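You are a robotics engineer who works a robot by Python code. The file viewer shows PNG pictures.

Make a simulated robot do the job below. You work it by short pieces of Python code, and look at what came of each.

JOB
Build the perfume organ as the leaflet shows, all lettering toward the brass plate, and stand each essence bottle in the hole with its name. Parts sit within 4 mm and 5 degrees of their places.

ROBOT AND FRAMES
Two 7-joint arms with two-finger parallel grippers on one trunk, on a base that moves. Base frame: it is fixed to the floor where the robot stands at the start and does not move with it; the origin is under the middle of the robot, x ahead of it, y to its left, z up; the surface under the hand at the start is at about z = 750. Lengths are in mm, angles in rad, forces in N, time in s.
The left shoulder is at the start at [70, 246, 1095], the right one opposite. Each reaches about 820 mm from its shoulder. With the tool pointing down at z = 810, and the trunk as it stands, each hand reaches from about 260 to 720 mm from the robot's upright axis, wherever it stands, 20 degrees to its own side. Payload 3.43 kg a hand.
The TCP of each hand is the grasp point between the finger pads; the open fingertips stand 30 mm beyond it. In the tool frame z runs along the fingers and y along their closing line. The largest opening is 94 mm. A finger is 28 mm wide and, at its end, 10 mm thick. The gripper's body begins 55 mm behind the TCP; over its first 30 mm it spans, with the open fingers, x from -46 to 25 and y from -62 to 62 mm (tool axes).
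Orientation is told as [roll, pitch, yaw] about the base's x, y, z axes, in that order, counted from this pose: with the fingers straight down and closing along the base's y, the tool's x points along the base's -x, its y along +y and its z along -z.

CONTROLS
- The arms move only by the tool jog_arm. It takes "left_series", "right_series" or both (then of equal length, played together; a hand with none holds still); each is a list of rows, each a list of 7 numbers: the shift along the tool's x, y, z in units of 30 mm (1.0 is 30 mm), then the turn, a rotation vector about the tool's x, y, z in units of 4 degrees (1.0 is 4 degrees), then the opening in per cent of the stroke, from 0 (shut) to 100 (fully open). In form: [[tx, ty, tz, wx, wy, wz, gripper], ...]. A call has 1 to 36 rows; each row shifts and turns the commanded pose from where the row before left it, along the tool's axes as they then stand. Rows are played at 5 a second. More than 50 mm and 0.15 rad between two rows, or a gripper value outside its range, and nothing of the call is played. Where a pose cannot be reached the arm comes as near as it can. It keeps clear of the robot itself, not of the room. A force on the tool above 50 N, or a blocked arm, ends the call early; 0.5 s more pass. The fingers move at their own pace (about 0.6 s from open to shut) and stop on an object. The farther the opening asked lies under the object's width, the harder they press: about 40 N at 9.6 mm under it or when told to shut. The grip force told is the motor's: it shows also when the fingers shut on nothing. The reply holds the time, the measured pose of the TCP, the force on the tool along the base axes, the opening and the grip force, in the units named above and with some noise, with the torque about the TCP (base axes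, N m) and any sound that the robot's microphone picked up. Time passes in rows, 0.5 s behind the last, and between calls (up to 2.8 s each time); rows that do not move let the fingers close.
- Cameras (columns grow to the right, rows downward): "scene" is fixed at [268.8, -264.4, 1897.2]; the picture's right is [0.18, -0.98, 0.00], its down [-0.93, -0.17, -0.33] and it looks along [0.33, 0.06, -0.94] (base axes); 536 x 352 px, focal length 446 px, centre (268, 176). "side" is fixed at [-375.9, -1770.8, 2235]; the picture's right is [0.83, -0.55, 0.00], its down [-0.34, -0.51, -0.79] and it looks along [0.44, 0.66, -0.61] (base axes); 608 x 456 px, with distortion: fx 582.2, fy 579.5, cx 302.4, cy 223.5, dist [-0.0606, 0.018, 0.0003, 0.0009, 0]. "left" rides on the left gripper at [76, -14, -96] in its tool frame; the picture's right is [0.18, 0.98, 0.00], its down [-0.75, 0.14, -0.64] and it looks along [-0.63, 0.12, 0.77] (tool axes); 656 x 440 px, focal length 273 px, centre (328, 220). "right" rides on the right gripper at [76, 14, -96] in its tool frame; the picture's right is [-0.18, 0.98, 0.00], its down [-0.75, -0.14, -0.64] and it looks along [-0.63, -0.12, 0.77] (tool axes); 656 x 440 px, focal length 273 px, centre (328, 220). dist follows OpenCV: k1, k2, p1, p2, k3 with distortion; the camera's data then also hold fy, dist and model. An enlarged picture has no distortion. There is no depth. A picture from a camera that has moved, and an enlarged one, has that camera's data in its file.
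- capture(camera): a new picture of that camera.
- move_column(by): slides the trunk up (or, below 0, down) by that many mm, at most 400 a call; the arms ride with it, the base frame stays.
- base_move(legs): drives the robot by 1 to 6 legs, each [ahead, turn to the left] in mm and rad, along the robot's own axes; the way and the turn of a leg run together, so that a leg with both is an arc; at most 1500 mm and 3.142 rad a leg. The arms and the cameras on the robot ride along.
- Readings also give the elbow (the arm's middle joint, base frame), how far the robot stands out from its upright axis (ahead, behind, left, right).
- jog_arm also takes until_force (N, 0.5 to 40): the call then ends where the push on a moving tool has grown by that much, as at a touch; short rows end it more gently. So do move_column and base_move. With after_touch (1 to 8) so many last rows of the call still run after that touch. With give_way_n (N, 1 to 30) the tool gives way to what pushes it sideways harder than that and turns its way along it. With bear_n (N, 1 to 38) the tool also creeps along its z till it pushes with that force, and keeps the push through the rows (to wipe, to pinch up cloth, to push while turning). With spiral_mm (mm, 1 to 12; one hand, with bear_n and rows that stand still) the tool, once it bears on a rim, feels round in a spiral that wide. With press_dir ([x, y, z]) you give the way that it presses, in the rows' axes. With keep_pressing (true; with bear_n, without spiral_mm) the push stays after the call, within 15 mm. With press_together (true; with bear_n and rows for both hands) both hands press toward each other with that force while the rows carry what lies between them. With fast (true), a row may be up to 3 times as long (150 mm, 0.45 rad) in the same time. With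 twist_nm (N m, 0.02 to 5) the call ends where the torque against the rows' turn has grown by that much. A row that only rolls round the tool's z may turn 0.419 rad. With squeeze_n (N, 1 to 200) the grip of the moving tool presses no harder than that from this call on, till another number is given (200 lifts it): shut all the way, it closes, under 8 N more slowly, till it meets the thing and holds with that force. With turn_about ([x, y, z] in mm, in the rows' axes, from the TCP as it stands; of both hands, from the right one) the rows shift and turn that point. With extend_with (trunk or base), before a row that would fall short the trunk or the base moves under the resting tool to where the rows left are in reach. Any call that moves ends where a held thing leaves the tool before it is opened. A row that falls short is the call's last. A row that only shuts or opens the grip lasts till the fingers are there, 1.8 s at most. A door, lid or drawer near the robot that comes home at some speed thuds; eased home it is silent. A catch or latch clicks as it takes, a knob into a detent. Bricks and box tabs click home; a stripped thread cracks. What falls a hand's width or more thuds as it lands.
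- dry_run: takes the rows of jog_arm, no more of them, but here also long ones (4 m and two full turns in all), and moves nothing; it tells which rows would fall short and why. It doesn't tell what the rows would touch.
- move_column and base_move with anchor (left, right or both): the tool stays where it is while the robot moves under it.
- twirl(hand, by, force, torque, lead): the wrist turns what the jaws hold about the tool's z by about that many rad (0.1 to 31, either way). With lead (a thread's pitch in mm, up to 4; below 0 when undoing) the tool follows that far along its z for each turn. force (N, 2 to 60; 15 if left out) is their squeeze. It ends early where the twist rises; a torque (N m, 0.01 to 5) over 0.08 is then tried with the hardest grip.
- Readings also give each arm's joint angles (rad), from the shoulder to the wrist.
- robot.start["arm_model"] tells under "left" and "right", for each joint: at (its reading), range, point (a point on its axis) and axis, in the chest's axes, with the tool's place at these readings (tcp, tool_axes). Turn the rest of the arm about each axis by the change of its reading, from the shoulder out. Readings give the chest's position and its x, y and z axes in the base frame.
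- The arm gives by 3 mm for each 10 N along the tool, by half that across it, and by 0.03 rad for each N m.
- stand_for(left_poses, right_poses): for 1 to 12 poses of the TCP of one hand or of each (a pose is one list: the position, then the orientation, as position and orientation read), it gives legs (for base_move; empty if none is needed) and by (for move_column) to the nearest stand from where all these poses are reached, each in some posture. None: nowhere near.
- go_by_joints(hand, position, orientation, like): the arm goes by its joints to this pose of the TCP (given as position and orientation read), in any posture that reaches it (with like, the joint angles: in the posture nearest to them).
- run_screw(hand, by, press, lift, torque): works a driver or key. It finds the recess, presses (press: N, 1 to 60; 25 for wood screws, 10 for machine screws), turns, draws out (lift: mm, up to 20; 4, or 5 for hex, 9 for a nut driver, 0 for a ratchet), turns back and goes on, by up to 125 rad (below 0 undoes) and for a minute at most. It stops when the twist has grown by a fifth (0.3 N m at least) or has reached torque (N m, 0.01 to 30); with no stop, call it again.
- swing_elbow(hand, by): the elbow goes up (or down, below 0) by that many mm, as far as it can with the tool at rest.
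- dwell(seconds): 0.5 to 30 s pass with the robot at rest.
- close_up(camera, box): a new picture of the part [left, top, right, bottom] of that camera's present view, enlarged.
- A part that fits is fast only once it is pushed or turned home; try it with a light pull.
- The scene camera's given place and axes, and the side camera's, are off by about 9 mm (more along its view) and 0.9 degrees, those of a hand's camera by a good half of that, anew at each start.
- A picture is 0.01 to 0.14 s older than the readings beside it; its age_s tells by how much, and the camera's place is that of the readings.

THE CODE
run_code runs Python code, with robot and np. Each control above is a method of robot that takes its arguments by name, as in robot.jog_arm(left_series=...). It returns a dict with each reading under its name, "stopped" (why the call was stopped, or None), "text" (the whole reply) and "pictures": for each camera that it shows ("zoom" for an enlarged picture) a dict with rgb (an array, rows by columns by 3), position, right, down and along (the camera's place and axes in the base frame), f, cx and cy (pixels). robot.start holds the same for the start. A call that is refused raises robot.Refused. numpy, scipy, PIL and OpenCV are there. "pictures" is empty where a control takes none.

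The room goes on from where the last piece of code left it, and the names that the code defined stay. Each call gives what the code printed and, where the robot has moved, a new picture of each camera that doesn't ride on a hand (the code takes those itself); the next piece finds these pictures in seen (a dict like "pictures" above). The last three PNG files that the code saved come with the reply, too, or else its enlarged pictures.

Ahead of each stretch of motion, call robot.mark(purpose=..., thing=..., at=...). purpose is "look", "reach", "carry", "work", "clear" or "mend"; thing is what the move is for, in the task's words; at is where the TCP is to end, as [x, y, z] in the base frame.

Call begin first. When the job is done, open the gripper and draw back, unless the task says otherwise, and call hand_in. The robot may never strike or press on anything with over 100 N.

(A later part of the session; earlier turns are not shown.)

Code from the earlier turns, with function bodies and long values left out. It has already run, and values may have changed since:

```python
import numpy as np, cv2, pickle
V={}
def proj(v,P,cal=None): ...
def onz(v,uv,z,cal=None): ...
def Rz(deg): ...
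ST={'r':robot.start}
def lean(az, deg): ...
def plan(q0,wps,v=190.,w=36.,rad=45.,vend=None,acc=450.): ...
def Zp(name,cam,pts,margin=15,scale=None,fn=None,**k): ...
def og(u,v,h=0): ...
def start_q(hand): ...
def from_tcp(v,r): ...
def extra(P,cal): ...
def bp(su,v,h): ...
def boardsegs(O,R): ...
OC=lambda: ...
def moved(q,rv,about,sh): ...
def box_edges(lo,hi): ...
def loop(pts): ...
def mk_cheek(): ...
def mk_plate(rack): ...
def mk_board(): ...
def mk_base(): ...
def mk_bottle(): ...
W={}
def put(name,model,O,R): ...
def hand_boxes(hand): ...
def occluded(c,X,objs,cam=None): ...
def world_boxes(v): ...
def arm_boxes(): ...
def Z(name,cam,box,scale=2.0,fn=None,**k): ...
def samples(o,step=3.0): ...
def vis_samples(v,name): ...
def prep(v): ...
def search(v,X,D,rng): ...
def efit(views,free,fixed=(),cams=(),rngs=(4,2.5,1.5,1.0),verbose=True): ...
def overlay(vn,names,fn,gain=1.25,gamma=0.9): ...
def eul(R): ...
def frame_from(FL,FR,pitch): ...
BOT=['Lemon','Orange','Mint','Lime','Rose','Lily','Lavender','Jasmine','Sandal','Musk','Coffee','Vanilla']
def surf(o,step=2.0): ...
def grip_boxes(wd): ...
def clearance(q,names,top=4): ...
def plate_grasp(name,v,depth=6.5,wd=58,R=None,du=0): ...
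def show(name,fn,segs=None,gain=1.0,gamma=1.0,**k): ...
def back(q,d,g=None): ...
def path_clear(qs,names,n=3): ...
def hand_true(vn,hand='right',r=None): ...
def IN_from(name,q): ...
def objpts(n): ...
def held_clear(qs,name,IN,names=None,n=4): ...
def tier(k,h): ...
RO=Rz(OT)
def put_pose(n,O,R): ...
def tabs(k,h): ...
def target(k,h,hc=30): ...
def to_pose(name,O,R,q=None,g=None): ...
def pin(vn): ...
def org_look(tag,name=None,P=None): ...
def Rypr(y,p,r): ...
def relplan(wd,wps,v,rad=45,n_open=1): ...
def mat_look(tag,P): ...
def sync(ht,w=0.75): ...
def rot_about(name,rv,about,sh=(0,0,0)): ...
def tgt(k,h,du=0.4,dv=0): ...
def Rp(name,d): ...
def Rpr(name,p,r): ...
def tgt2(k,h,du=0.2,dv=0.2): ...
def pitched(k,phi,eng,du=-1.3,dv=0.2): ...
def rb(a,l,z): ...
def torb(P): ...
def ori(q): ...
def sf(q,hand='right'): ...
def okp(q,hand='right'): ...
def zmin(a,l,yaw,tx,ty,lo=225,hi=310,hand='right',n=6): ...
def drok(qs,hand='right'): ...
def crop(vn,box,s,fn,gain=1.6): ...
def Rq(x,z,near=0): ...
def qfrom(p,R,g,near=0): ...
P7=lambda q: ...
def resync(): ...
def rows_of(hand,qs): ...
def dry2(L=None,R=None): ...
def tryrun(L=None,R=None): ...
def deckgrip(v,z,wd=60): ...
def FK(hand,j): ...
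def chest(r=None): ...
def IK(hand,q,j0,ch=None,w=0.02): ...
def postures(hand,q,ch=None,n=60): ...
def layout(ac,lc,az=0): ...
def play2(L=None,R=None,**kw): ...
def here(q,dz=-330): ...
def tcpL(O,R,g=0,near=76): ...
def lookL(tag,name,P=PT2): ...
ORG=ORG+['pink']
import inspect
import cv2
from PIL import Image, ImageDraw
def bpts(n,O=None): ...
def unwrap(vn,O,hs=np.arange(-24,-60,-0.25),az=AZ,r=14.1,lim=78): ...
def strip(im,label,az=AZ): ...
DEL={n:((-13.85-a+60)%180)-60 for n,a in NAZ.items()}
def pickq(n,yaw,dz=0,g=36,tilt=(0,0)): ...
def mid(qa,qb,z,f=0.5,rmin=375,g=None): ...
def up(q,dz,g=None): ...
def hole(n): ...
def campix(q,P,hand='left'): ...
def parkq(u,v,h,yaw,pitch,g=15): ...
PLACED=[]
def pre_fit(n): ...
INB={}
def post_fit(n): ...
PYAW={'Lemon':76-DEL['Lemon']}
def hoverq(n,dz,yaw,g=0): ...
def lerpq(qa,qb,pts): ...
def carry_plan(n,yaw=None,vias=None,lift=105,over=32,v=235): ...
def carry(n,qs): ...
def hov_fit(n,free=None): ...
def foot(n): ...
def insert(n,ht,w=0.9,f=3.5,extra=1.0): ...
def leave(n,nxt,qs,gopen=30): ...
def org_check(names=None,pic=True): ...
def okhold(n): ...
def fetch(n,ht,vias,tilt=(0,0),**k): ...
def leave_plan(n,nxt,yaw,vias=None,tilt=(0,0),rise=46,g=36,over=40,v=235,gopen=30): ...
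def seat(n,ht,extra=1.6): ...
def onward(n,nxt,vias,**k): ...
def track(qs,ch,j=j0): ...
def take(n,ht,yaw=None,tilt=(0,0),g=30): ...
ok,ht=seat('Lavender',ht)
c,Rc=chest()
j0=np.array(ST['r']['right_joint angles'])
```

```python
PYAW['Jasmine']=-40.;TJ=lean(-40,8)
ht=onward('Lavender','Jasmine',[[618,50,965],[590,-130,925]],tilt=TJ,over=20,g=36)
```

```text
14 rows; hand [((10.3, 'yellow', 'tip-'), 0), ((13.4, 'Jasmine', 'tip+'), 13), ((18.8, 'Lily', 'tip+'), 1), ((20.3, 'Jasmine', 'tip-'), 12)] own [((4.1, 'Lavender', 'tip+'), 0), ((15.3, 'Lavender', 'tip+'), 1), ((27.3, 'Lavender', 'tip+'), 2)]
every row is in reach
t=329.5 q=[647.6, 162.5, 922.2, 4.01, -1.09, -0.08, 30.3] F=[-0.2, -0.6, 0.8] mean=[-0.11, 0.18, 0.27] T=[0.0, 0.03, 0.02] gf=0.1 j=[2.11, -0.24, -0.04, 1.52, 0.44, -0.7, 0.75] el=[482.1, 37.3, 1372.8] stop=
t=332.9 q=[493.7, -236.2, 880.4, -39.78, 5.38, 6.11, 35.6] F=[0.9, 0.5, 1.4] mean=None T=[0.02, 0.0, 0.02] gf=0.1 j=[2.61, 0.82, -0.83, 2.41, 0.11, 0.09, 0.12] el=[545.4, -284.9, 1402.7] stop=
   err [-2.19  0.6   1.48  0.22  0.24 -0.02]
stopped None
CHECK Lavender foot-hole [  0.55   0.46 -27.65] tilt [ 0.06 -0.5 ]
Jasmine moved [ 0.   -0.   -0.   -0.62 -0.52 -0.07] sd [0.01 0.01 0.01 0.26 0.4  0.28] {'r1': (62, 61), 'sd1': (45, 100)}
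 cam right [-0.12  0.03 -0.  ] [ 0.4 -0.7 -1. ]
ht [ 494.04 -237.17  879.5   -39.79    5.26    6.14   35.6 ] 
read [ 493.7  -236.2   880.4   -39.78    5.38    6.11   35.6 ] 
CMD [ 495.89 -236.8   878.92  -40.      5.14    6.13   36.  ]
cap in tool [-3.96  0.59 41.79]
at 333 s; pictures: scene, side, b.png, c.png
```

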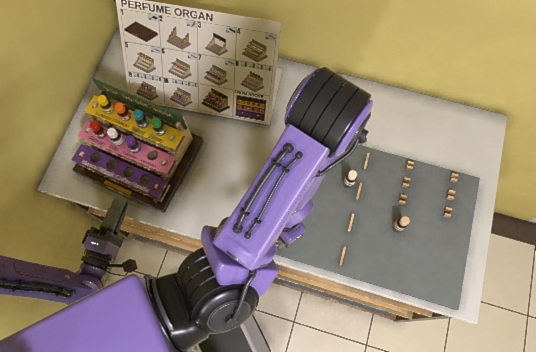

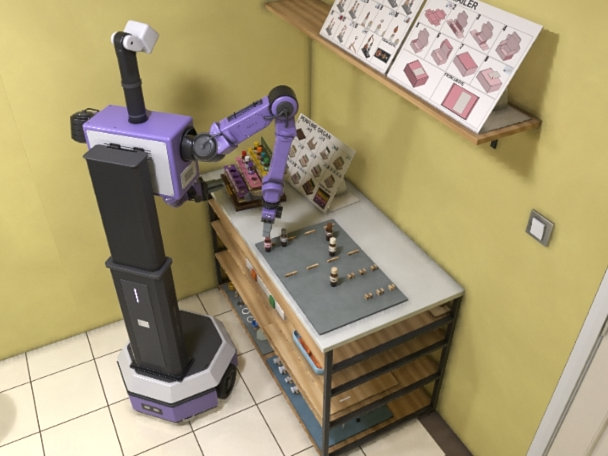

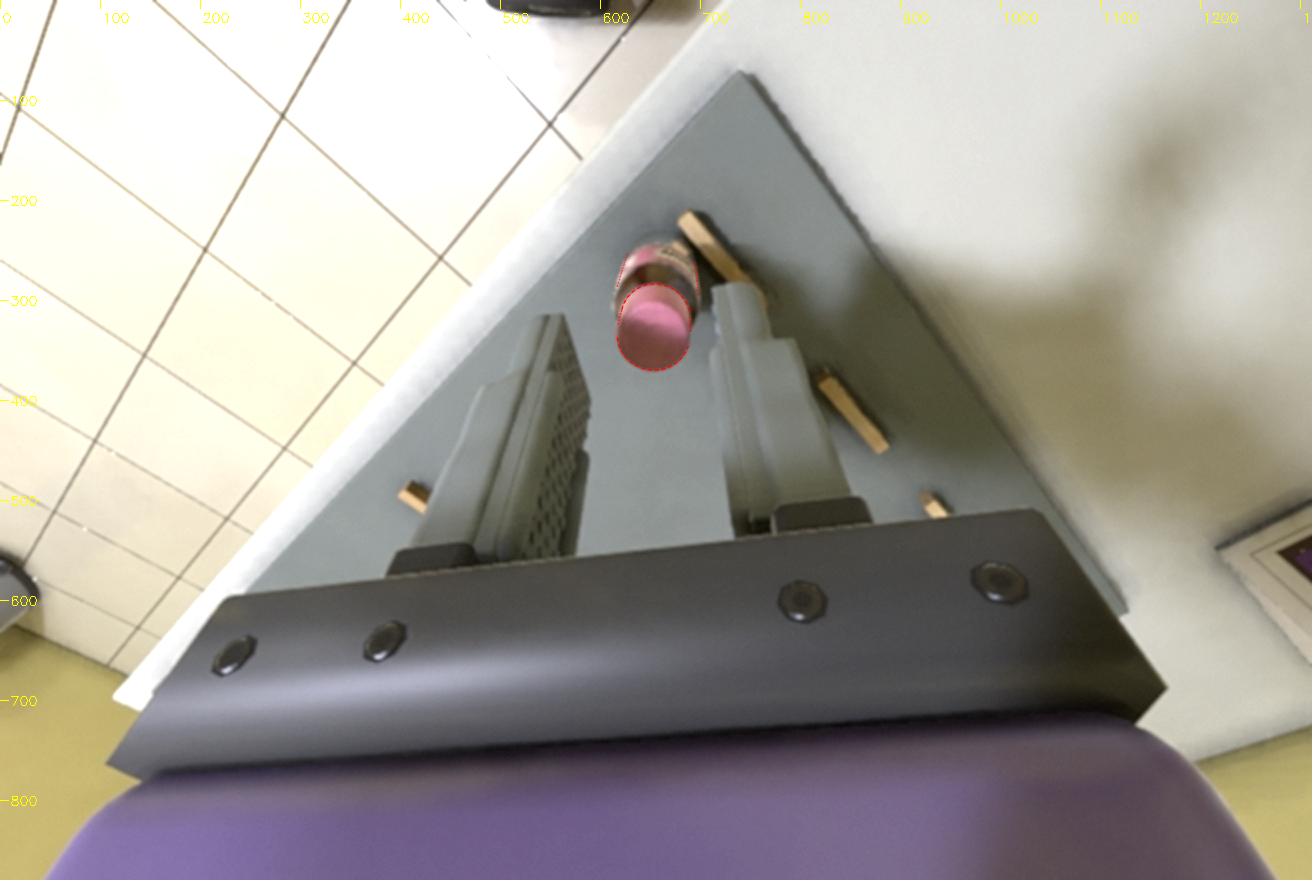

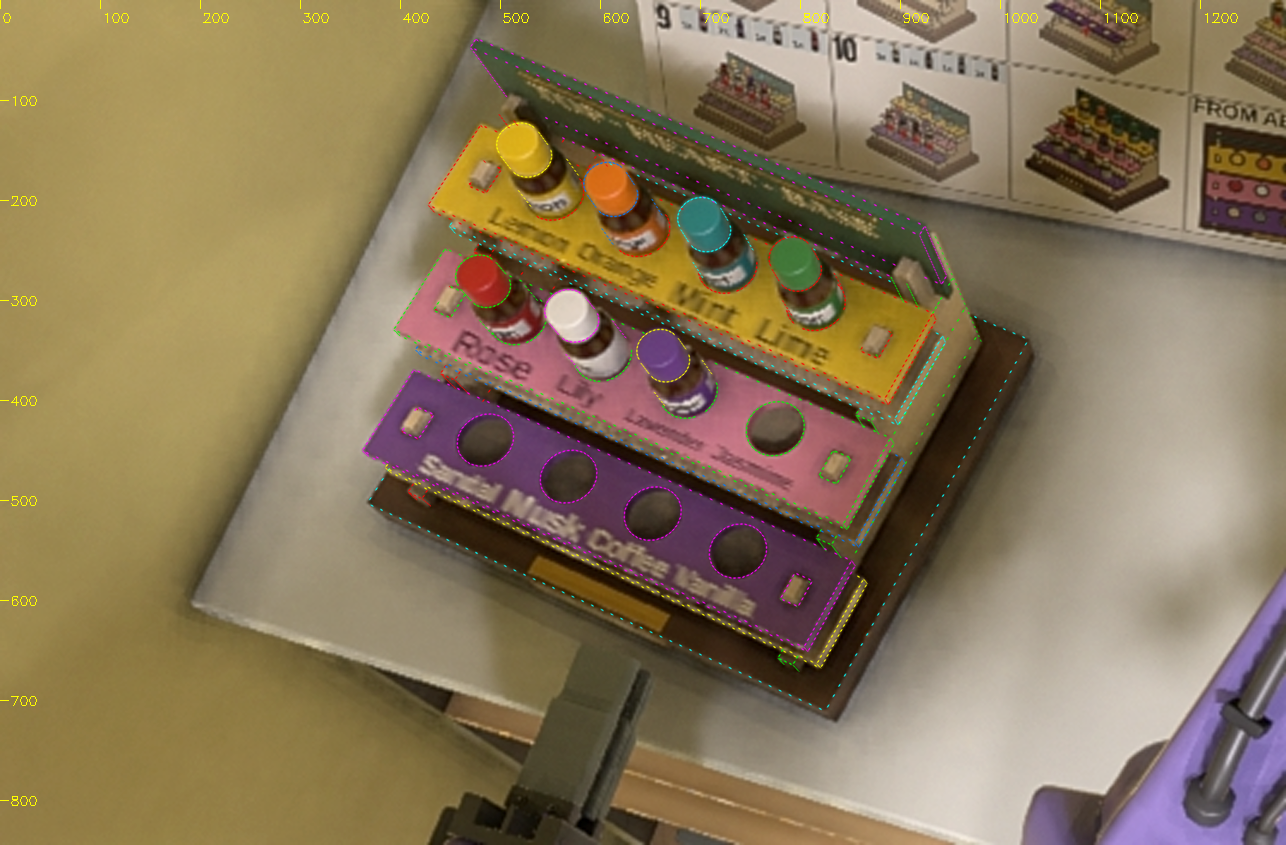

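```python
n='Jasmine'
take(n,ht,tilt=TJ)
ht=post_fit(n);assert okhold(n)
sync(ht,0.8)
q0=start_q('right');qh=hoverq(n,10,q0[3]+DEL[n]);a=up(q0,48);b=up(qh,22);b[:2]+=(RO@[-4,-8,0])[:2]
vi=lerpq(a,b,[[572,-140,930],[600,-30,968]])
for v_ in vi: v_[4:6]=lean(v_[3],8)
qs=plan(q0,[a]+vi+[b,qh],v=220,w=38,rad=30)
print(np.array(qs).round(0)[:,:6])
print(path_clear(qs[3:],[k for k in W if k!=n]),held_clear(qs[1:],n,INB[n],n=6));print(tryrun(R=qs))
T=track(qs,chest(),np.array(ST['r']['right_joint angles']));print(T[:,3].round(2))
print('at seat',clearance(hoverq(n,-27,qh[3],30),[k for k in W if k!=n]))
overlay('sd1',BOT,'a.png')
```

```text
t=334.2 q=[496.8, -237.0, 851.3, -40.22, 5.33, 6.3, 29.6] F=[0.1, -0.6, 0.5] mean=None T=[0.0, -0.03, 0.0] gf=0.1 j=[2.5, 0.91, -0.75, 2.34, 0.1, 0.14, 0.1] el=[555.8, -292.7, 1373.2] stop=
   err [ 1.54  0.33  0.45 -0.22  0.19  0.17]
t=334.7 q=[497.0, -236.8, 851.3, -40.23, 5.42, 6.23, 19.2] F=[0.0, -0.9, 1.3] mean=[0.12, 0.53, 0.44] T=[0.03, -0.03, -0.02] gf=39.5 j=[2.5, 0.91, -0.75, 2.34, 0.1, 0.13, 0.1] el=[555.8, -292.7, 1373.2] stop=
Jasmine moved [-0.16  0.05 -0.    0.29  0.32  0.  ] sd [0.72 0.49 0.01 0.54 0.54 0.2 ] {'r1': (28, 82), 'sd1': (24, 95)}
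 cam right [0.01 0.05 0.  ] [-0.7 -0.3 -0.9]
ht [ 496.22 -237.1   850.41  -40.23    5.42    6.28   19.2 ] 
read [ 497.   -236.8   851.3   -40.23    5.42    6.23   19.2 ] 
CMD [ 495.26 -237.33  850.85  -40.      5.14    6.13    0.  ]
cap in tool [ 1.67 -0.39 13.22] axis in tool (deg) [-8.32 -0.24] world tilt [0.05 0.16]
[[ 496. -237.  859.  -40.    5.    6.]
 [ 498. -235.  886.  -39.    5.    6.]
 [ 513. -216.  905.  -32.    4.    7.]
 [ 529. -195.  912.  -25.    3.    7.]
 [ 545. -175.  919.  -17.    2.    7.]
 [ 560. -154.  925.  -10.    1.    8.]
 [ 572. -132.  933.   -2.    0.    8.]
 [ 580. -108.  941.    5.   -1.    8.]
 [ 586.  -83.  950.   13.   -2.    7.]
 [ 593.  -59.  958.   20.   -3.    7.]
 [ 599.  -34.  965.   28.   -4.    7.]
 [ 605.   -8.  970.   35.   -4.    6.]
 [ 611.   18.  973.   43.   -5.    6.]
 [ 618.   44.  975.   50.   -6.    5.]
 [ 624.   70.  978.   58.   -7.    4.]
 [ 630.   96.  980.   65.   -7.    4.]
 [ 637.  115.  968.   69.   -8.    3.]
 [ 639.  118.  960.   69.   -8.    3.]]
[((32.0, 'Lavender', 'tip+'), 14), ((38.4, 'Lime', 'fin-'), 13), ((41.1, 'Lime', 'tip-'), 12)] [(9.9, 'pink', 16), (12.6, 'yellow', 16), (12.8, 'S3', 16), (20.7, 'CR', 16), (22.0, 'Lavender', 16), (30.3, 'Lime', 16)]
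every row is in reach
[2.35 2.41 2.43 2.41 2.38 2.33 2.3  2.27 2.23 2.19 2.14 2.08 2.01 1.93 1.85 1.76 1.66 1.64]
at seat [(0.7, 'yellow', 'tip-'), (14.0, 'Lime', 'fin-'), (19.4, 'Lime', 'tip-'), (22.6, 'Lavender', 'fin+')]
at 335 s; pictures: scene, side, a.png
```

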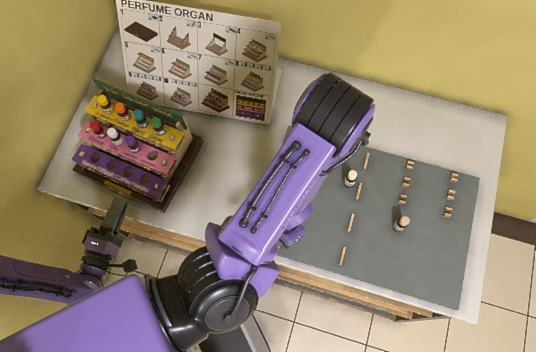

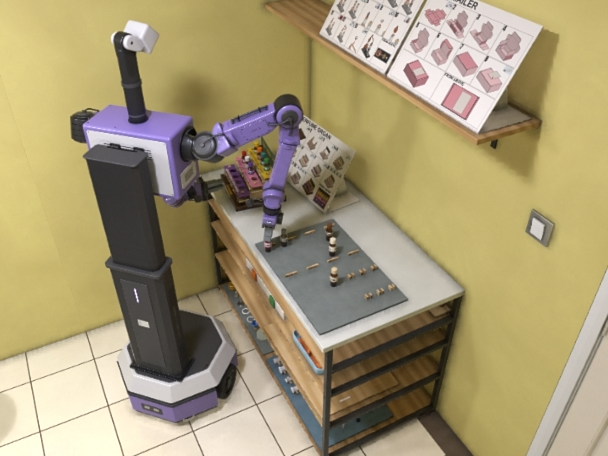

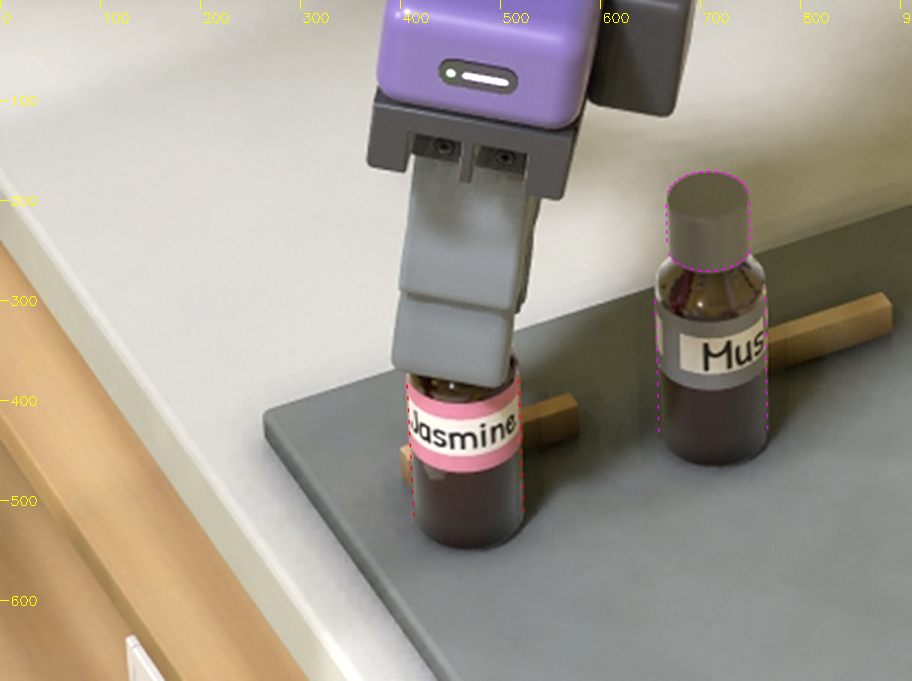

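```python
carry(n,qs)
ht=hov_fit(n)
overlay('r2',ORG+PLACED+[n],'a.png');overlay('sd1',ORG+PLACED+[n],'b.png')
INB[n]=IN_from(n,ht)
for y in (69.4,72,74,76):
    print(y,hoverq(n,-27.5,y,27).round(1),clearance(hoverq(n,-27.5,y,27),[k for k in W if k!=n],2))
```

```text
t=336.6 q=[554.2, -161.4, 923.7, -11.92, 1.61, 7.62, 0.1] F=[0.4, 0.3, -0.3] mean=None T=[0.06, -0.04, 0.0] gf=30.5 j=[2.5, 0.42, -0.49, 2.36, 0.16, -0.2, 0.18] el=[540.0, -169.8, 1443.3] stop=stopped in row 8 (right hand): the held thing left the tool; the commanded pose is now the measured one
   err [0. 0. 0. 0. 0. 0.]
stopped stopped in row 8 (right hand): the held thing left the tool; the commanded pose is now the measured one
pink moved [ 0.   -0.01  0.   -0.05 -0.13  0.01] sd [0.05 0.09 0.06 0.09 0.2  0.09] {'l1': (165, 76), 'sd1': (193, 79)}
 cam right [-0.11  0.05  0.06] [-0.3 -0.3 -0.4]
 cam left [-0.07 -0.04 -0.22] [ 0.4  2.3 -0.9]
from hand: foot-hole [ -18.73 -289.37  -26.81]
Jasmine moved [0. 0. 0. 0. 0. 0.] sd [0.7  0.7  0.01 0.7  0.7  0.5 ] {}
fitted: foot-hole [ -18.73 -289.37  -26.81] tilt [-0.55  0.34]
ht [ 553.83 -161.88  923.34  -11.87    1.49    7.68    0.1 ] 
read [ 554.2  -161.4   923.7   -11.92    1.61    7.62    0.1 ] 
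CMD [ 554.2  -161.4   923.7   -11.92    1.61    7.62    0.1 ]
69.4 [639.4 117.7 922.6  69.4  -7.7   3.2  27. ] [(2.2, 'yellow', 'tip-'), (15.5, 'Lime', 'fin-')]
72 [639.2 117.8 922.6  72.   -7.9   2.8  27. ] [(2.7, 'yellow', 'tip-'), (15.7, 'Lime', 'fin-')]
74 [639.1 117.8 922.6  74.   -8.    2.5  27. ] [(3.1, 'yellow', 'tip-'), (15.8, 'Lime', 'fin-')]
76 [639.  117.8 922.6  76.   -8.    2.3  27. ] [(3.5, 'yellow', 'tip-'), (15.8, 'Lime', 'fin-')]
at 337 s; pictures: scene, side, a.png, b.png
```

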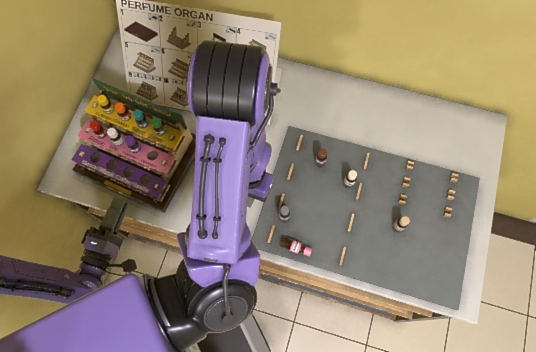

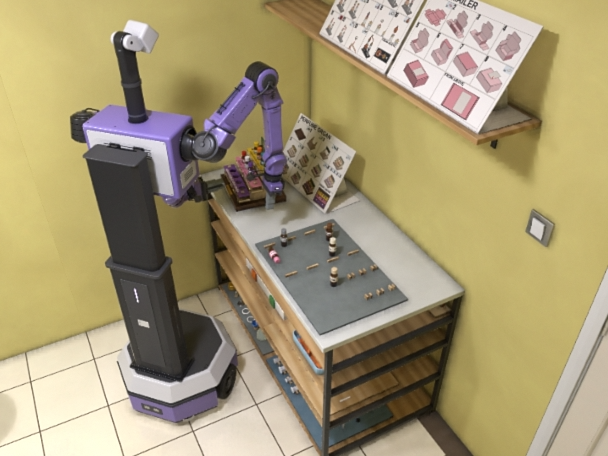

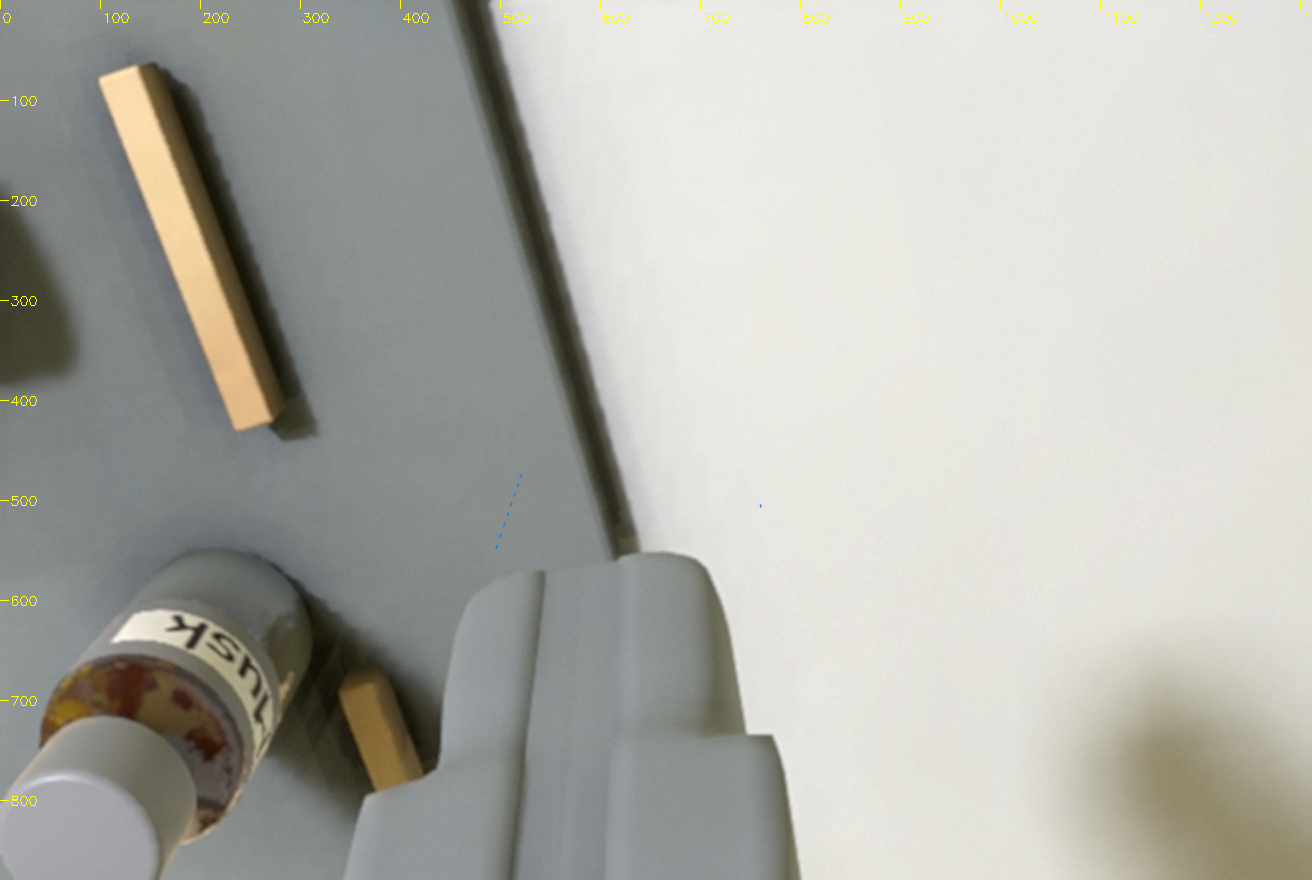

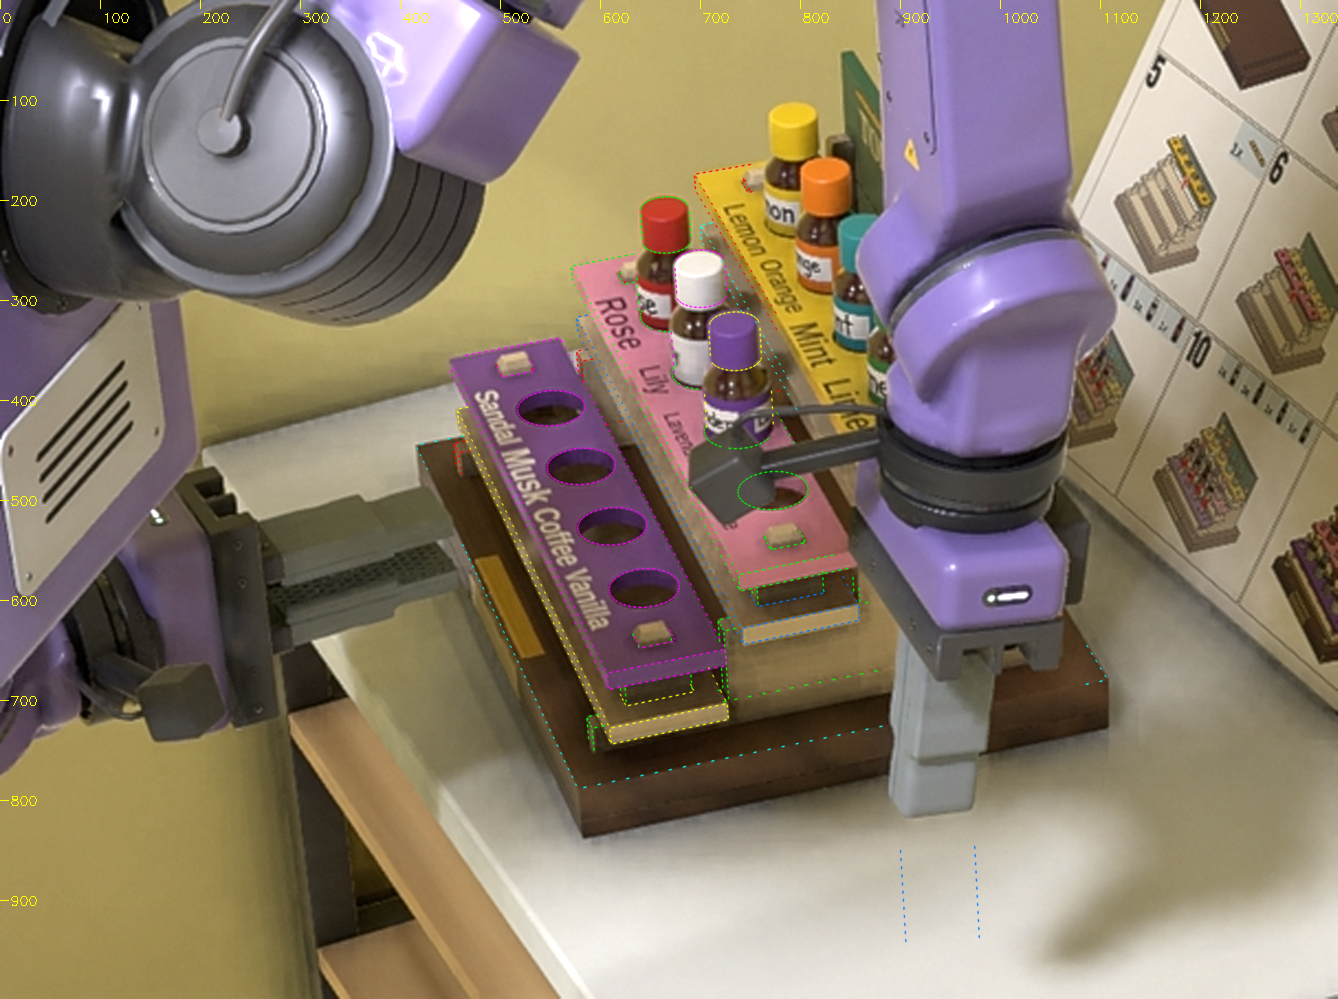

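```python
print(ST['r']['text'])
print(np.array(qs)[:,6])
P=np.array([[440,-360,758],[560,-360,758],[440,-200,758],[560,-200,758],[500,-280,800]])
Zp('scj','scene',P,5);Zp('sdj','side',P,5);Z('r1','right',[0,0,656,440],2.0)
show('scj','a.png');show('sdj','b.png');show('r1','c.png')
```

```text
clock: 336.6
left_position: [477.8, 156.9, 861.7]
left_orientation: [-1.571, 0.0, 1.472]
left_ft_force: [-0.3, -0.6, -0.5]
left_wrist_torque: [-0.01, 0.0, 0.03]
left_grip_width: 14.9
left_finger_force: 0.0
left_joint angles: [1.3, -0.117, 0.461, 1.592, -1.246, 1.796, 0.449]
left_elbow: [254.8, 341.2, 1151.3]
right_position: [554.2, -161.4, 923.7]
right_orientation: [0.0, 0.136, -0.208]
right_ft_force: [0.4, 0.3, -0.3]
right_wrist_torque: [0.06, -0.04, 0.0]
right_grip_width: 0.1
right_finger_force: 30.5
right_joint angles: [2.503, 0.424, -0.49, 2.358, 0.161, -0.195, 0.176]
right_elbow: [540.0, -169.8, 1443.3]
right joints allow a turn about the tool's z of: [3.665, -4.538]
trunk travel left (down, up): [-834.0, 6.0]
robot x, y, heading: [114.7, -25.0, 0.665]
stands out: [430.0, 272.0, 309.0, 463.0]
chest position: [110.7, -26.9, 1253.5]
chest axes: [[0.7851, 0.6194, 0.001], [-0.6194, 0.7851, 0.0012], [0.0, -0.0015, 1.0]]
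stopped in row 8 (right hand): the held thing left the tool; the commanded pose is now the measured one
[0. 0. 0. 0. 0. 0. 0. 0. 0. 0. 0. 0. 0. 0. 0. 0. 0. 0.]
at 337 s; pictures: a.png, b.png, c.png
```

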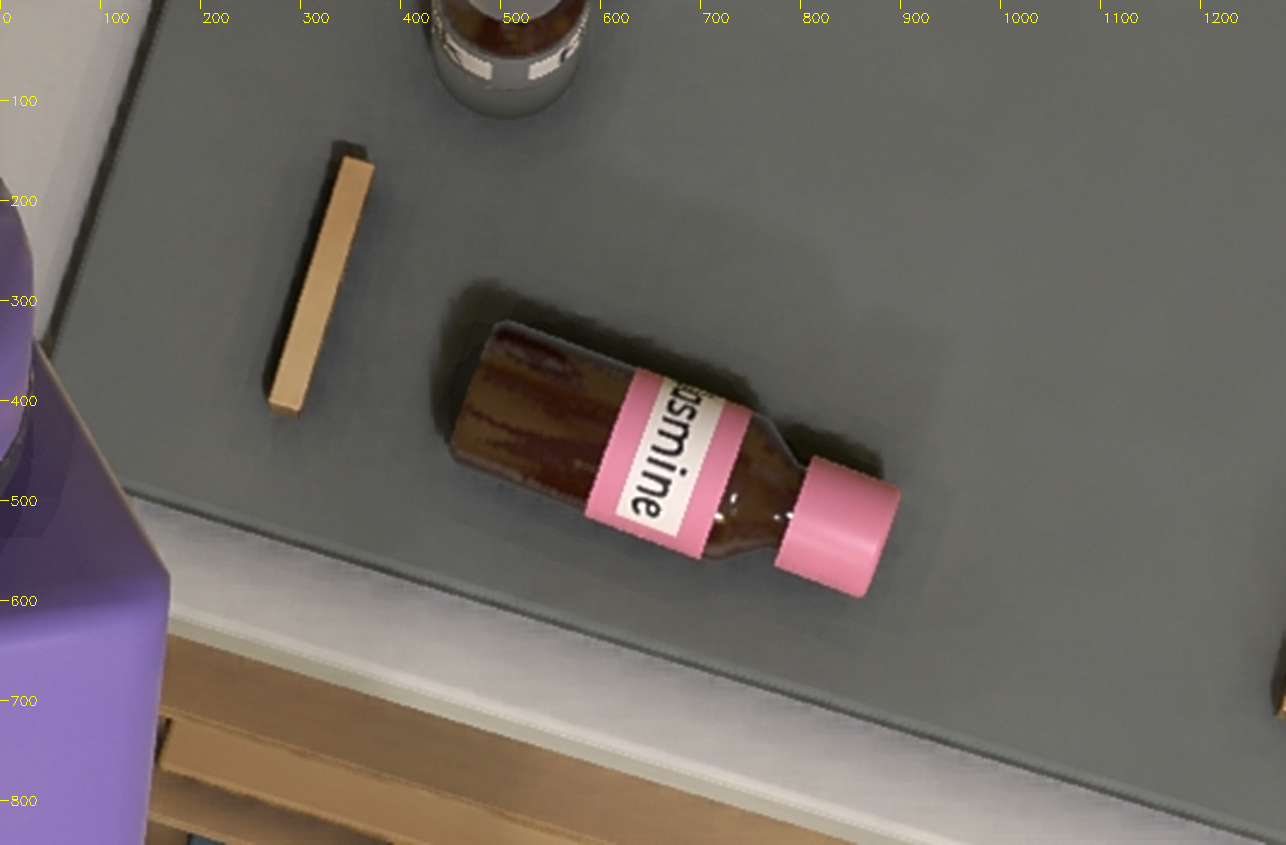

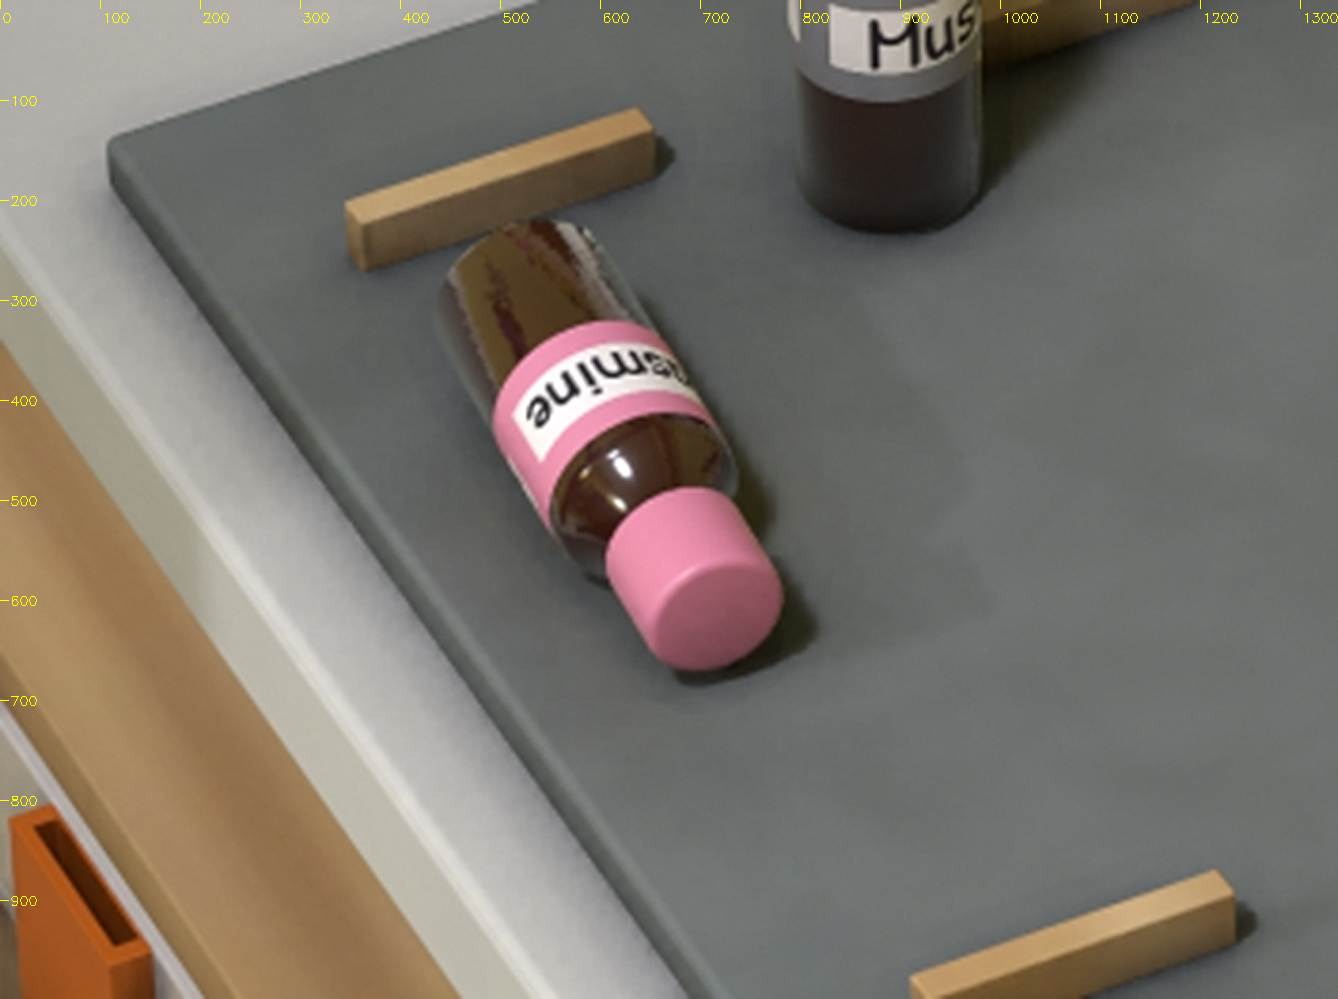

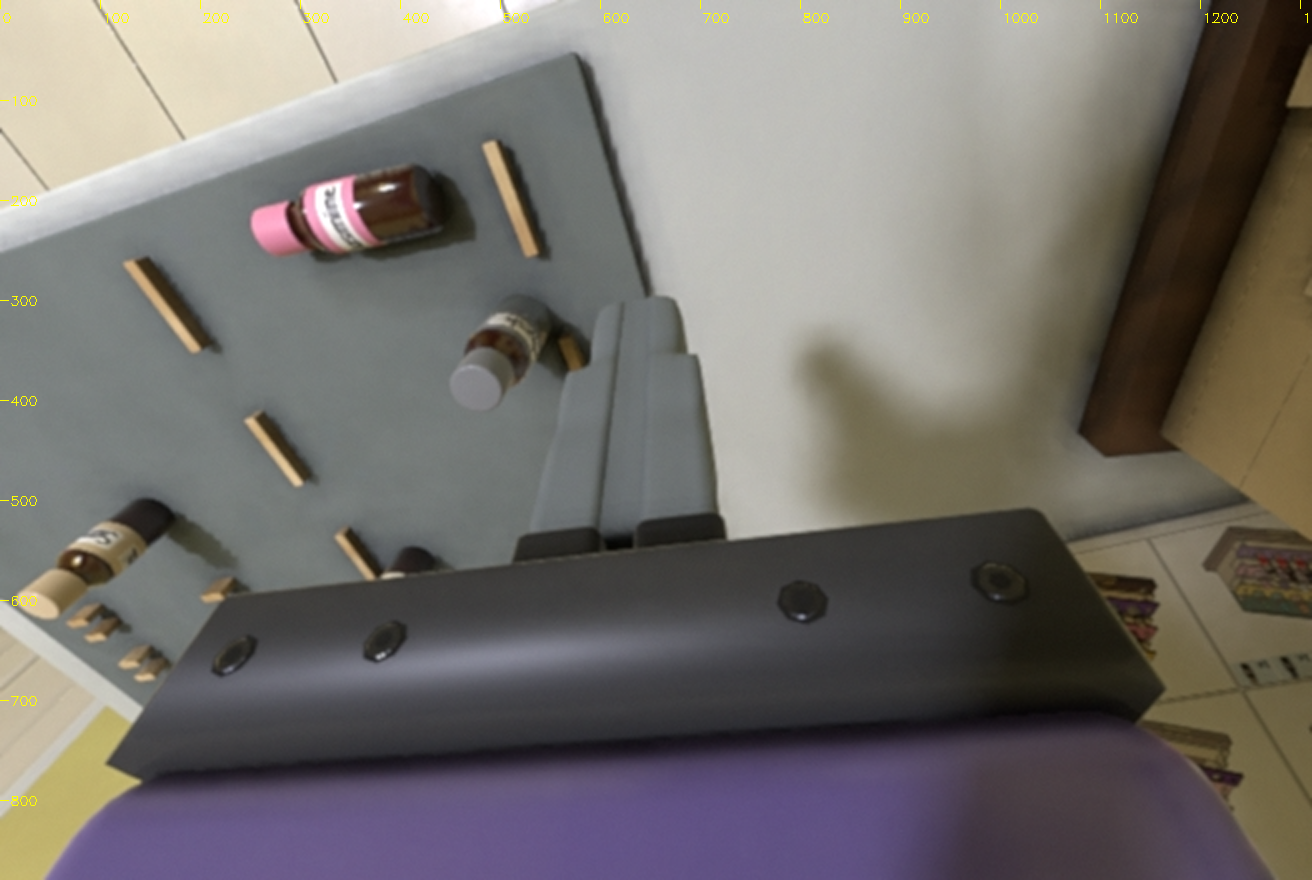

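```python
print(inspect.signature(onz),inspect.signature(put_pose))
pf=np.array(onz(V['scj'],(478,392),772.4));pc=np.array(onz(V['scj'],(882,543),772.4));print(pf,pc,np.linalg.norm(pc-pf))
ax=(pc-pf)/np.linalg.norm(pc-pf);zz=np.array([0,0,1.])
put_pose('Jasmine',pc,np.c_[zz,np.cross(ax,zz),ax])
efit(['scj','sdj','r1'],{'Jasmine':[2,2,2,2,2,.5]},fixed=['Musk','Sandal'],cams=['r1'])
print(W['Jasmine']['O'],W['Jasmine']['R'].round(3))
overlay('scj',['Jasmine','Musk'],'a.png');overlay('sdj',['Jasmine','Musk'],'b.png')
def unwrap2(vn,n,hs=np.arange(-24,-60,-0.25),az=np.arange(-180,180,0.5),r=14.1,lim=80):
    v=V[vn];O,R=W[n]['O'],W[n]['R'];A,H=np.meshgrid(np.radians(az),hs)
    P=np.stack([r*np.cos(A),r*np.sin(A),H],-1).reshape(-1,3)@R.T+O
    uv=np.array(proj(v,P))[:,:2].reshape(*A.shape,2).astype(np.float32)
    im=cv2.remap(np.ascontiguousarray(v['img']).astype(np.uint8),uv[...,0],uv[...,1],cv2.INTER_LINEAR)
    d=R.T@(v['p']-O);a0=np.degrees(np.arctan2(d[1],d[0]));im[:,np.abs((az-a0+180)%360-180)>lim]=0
    return strip(im,vn+' %.0f'%a0,az)
Image.fromarray(np.vstack([unwrap2(v,'Jasmine') for v in ('scj','sdj','r1')])).save('c.png')
```

```text
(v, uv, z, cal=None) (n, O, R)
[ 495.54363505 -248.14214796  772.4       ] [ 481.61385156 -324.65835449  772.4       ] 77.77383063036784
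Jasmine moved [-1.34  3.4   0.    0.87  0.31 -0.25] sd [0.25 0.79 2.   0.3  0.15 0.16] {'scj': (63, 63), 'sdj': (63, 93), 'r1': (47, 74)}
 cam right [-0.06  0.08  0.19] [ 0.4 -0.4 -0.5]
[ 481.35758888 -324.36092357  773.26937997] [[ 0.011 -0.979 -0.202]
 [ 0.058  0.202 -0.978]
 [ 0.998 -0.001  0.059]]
at 337 s; pictures: a.png, b.png, c.png
```

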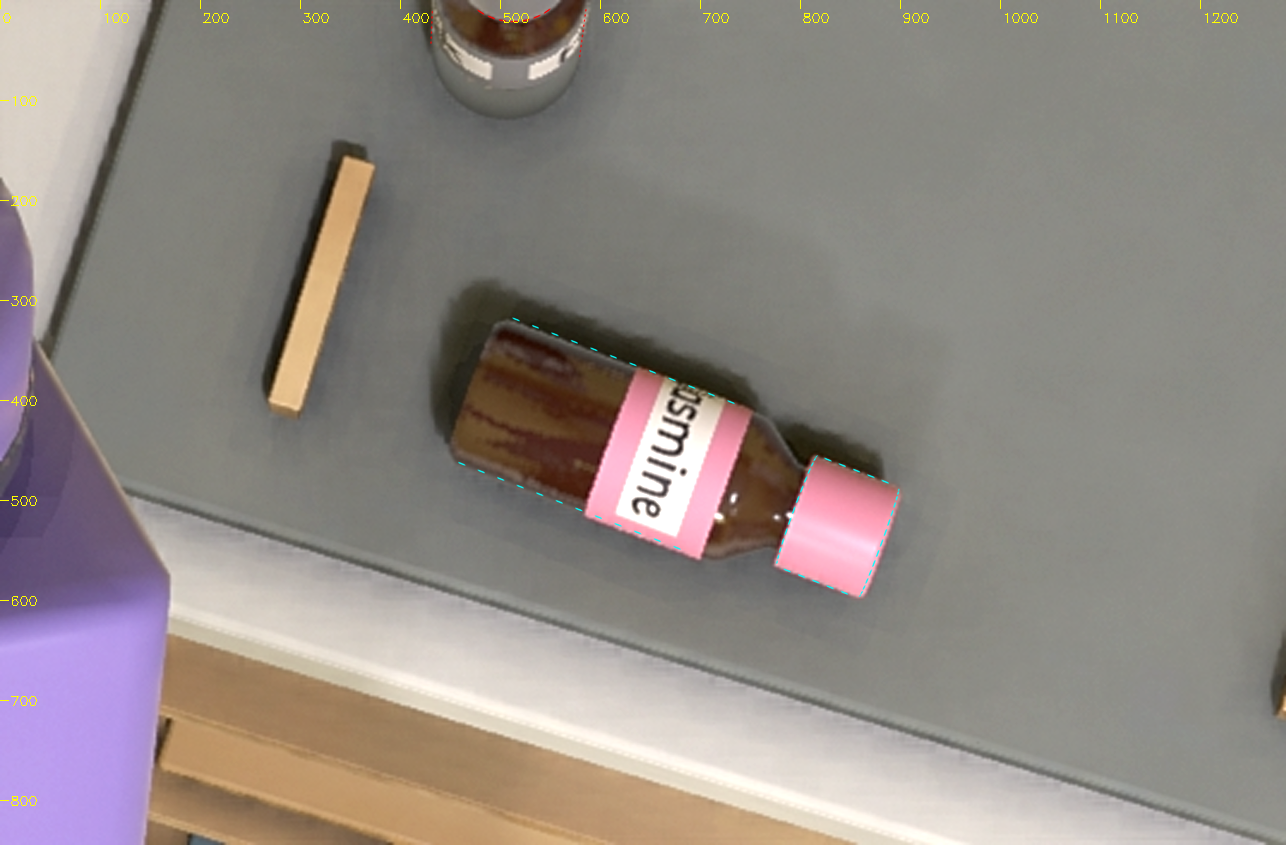

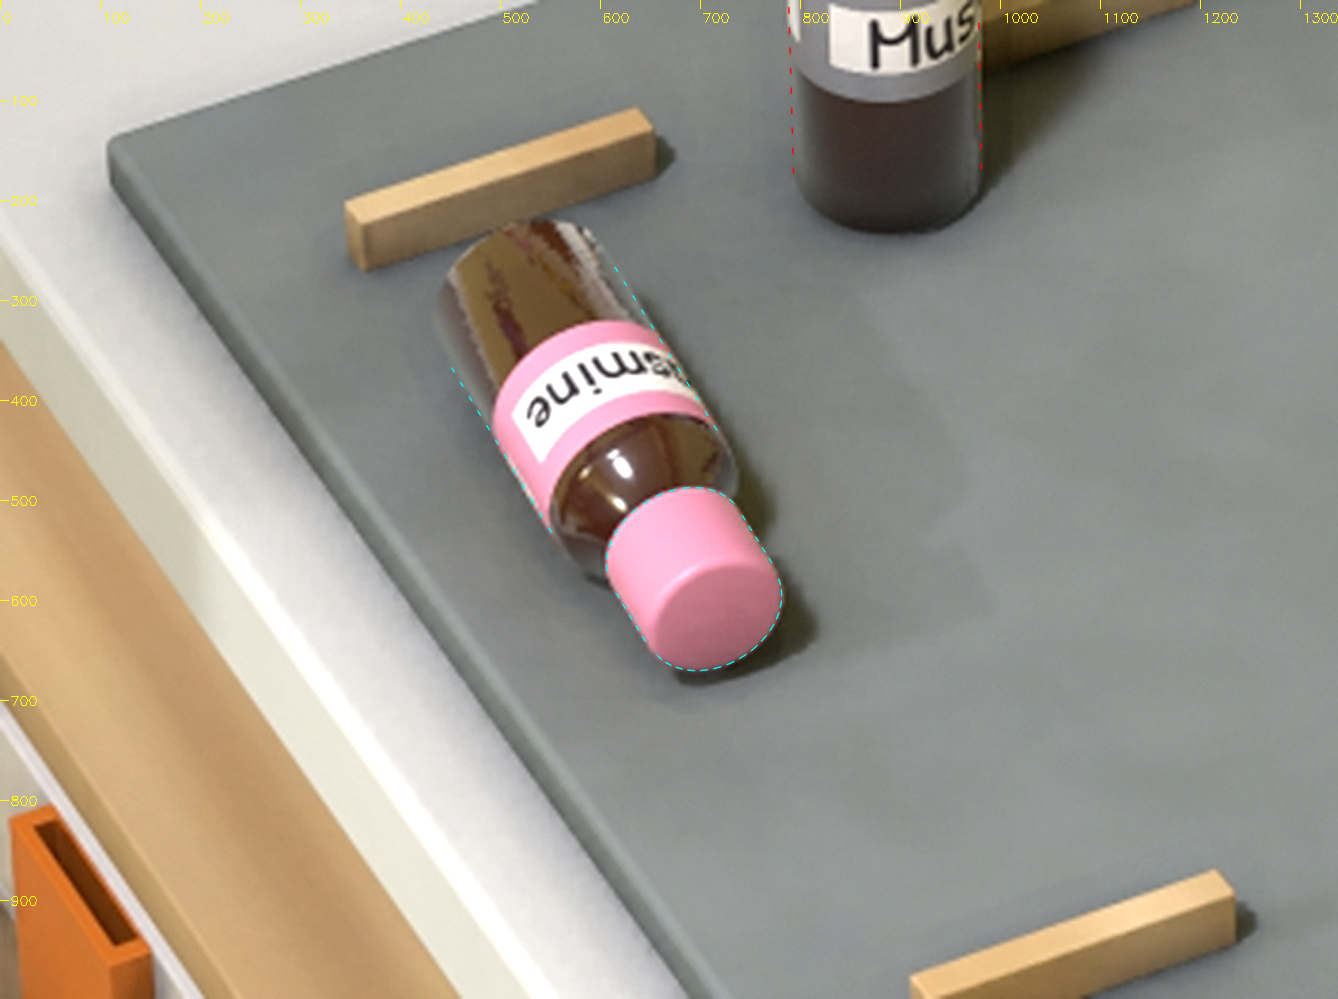

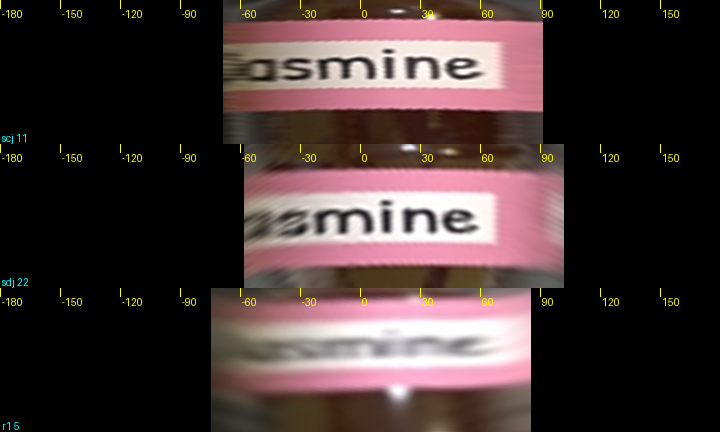

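```python
n='Jasmine'
ax=W[n]['R'][:,2].copy();ax[2]=0;ax/=np.linalg.norm(ax);O=W[n]['O'].copy();O[2]=772.4
put_pose(n,O,np.c_[zz,np.cross(ax,zz),ax])
efit(['scj','sdj','r1'],{n:[2,.1,.01,.6,2,2]},fixed=['Musk','Sandal'],cams=['r1'])
print(W[n]['O'],W[n]['R'].round(3))
overlay('scj',['Jasmine','Musk'],'a.png');overlay('sdj',['Jasmine','Musk'],'b.png')
def slant(n,e,htip,camlow=True,g=44,ztip=None):
    O,R=W[n]['O'],W[n]['R'];ax=R[:,2].copy();ax[2]=0;ax/=np.linalg.norm(ax);er=np.radians(e)
    z=-np.cos(er)*ax-np.sin(er)*zz;x=np.sin(er)*ax-np.cos(er)*zz
    if not camlow:x=-x
    tip=O-ax*(79.4-htip);tip[2]=758.4+2.5+14*np.cos(er) if ztip is None else ztip
    return qfrom(tip-30*z,Rq(x,z),g,near=73 if camlow else -107)
def standq(n,dz,nameaz=-5.5,g=0,near=160):
    Rb=Rz(166.15-nameaz);O=hole(n)+[0,0,79.4+dz];Rt=Rb@INB[n][1].T
    return qfrom(O-Rt@INB[n][0],Rt,g,near)
c,Rc=chest();j0=np.array(ST['r']['right_joint angles'])
for e in (40,45,50):
  for cl in (True,False):
    qg=slant(n,e,39,cl);INB[n]=IN_from(n,qg)
    qe=standq(n,-27.4,g=35,near=166 if cl else -14)
    print(e,cl,qg.round(0),qe.round(0));print('   seat',clearance(qe,[k for k in W if k!=n],4),'\n   pick',clearance(qg,[k for k in W if k!=n],2))
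    qs=plan(start_q('right'),[up(qg,60),qg],v=200,w=38);T=track(qs,(c,Rc),j0);print('   pick j',T[-1].round(2),T[:,7].max().round(3),len(qs),tryrun(R=qs)[:200])
```

```text
Jasmine moved [ 0.84  0.01  0.   -0.16 -0.25 -0.67] sd [0.19 0.1  0.01 0.22 0.15 0.15] {'scj': (52, 82), 'sdj': (63, 93), 'r1': (44, 63)}
 cam right [-0.09  0.1   0.19] [ 0.6 -0.3 -0.8]
[ 481.73697815 -323.75998958  772.23721991] [[ 0.    -0.982 -0.188]
 [ 0.     0.188 -0.982]
 [ 1.     0.     0.   ]]
40 True [ 485. -307.  791.   79.   49.   -9.   44.] [620. 117. 892. 172.  -6. -40.  35.]
   seat [(2.7, 'pink', 'tip+'), (2.8, 'pink', 'tip-'), (4.6, 'CR', 'tip+'), (8.4, 'Lavender', 'tip-')] 
   pick [(42.6, 'Musk', 'tip-'), (57.0, 'Musk', 'fin-')]
   pick j [   2.97    1.5    -1.57    1.69    1.27   -1.15   -3.      0.03  496.98 -406.28 1243.21] 0.033 17 every row is in reach
40 False [ 485. -307.  791. -101.   49.   -9.   44.] [620. 117. 892.  -8.  -6. -40.  35.]
   seat [(2.7, 'pink', 'tip-'), (2.8, 'pink', 'tip+'), (4.6, 'CR', 'tip-'), (8.4, 'Lavender', 'tip+')] 
   pick [(42.6, 'Musk', 'tip+'), (57.0, 'Musk', 'fin+')]
   pick j [   2.95    1.5    -1.56    1.7     1.28   -1.14    0.12    0.    497.22 -406.11 1243.66] 0.002 16 every row is in reach
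45 True [ 485. -305.  792.   79.   44.   -8.   44.] [619. 117. 891. 172.  -7. -45.  35.]
   seat [(1.8, 'pink', 'tip+'), (1.8, 'pink', 'tip-'), (4.6, 'CR', 'tip+'), (8.4, 'Lavender', 'tip-')] 
   pick [(41.8, 'Musk', 'tip-'), (54.6, 'Musk', 'fin-')]
   pick j [   2.97    1.46   -1.54    1.74    1.21   -1.02   -3.      0.12  499.64 -404.38 1256.73] 0.122 16 right hand would fall short: row 14 (row 14: joint 1, 7 at its end (1 is at the shoulder); short by 16.0 mm and 0.087 rad; another posture of the arm reaches the last pose; with extend_with the robot 
45 False [ 485. -305.  792. -101.   44.   -8.   44.] [619. 117. 891.  -8.  -7. -45.  35.]
   seat [(1.8, 'pink', 'tip+'), (1.8, 'pink', 'tip-'), (4.6, 'CR', 'tip-'), (8.4, 'Lavender', 'tip+')] 
   pick [(41.8, 'Musk', 'tip+'), (54.6, 'Musk', 'fin+')]
   pick j [   2.94    1.45   -1.53    1.78    1.27   -1.      0.05    0.    500.11 -403.98 1258.16] 0.002 16 every row is in reach
50 True [ 486. -303.  793.   79.   39.   -8.   44.] [618. 117. 889. 172.  -7. -49.  35.]
   seat [(1.0, 'pink', 'tip+'), (1.0, 'pink', 'tip-'), (4.7, 'CR', 'tip+'), (8.4, 'Lavender', 'tip-')] 
   pick [(41.2, 'Musk', 'tip-'), (52.2, 'Musk', 'fin-')]
   pick j [   2.97    1.41   -1.5     1.79    1.15   -0.88   -3.      0.2   501.95 -401.94 1269.89] 0.196 16 every row is in reach
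50 False [ 486. -303.  793. -101.   39.   -8.   44.] [618. 117. 889.  -8.  -7. -49.  35.]
   seat [(1.0, 'pink', 'tip+'), (1.0, 'pink', 'tip-'), (4.7, 'CR', 'tip-'), (8.4, 'Lavender', 'tip+')] 
   pick [(41.2, 'Musk', 'tip+'), (52.2, 'Musk', 'fin+')]
   pick j [   2.94    1.4    -1.5     1.85    1.28   -0.87   -0.03    0.    502.61 -401.29 1271.16] 0.003 16 every row is in reach
at 337 s; pictures: scene, side, a.png, b.png
```

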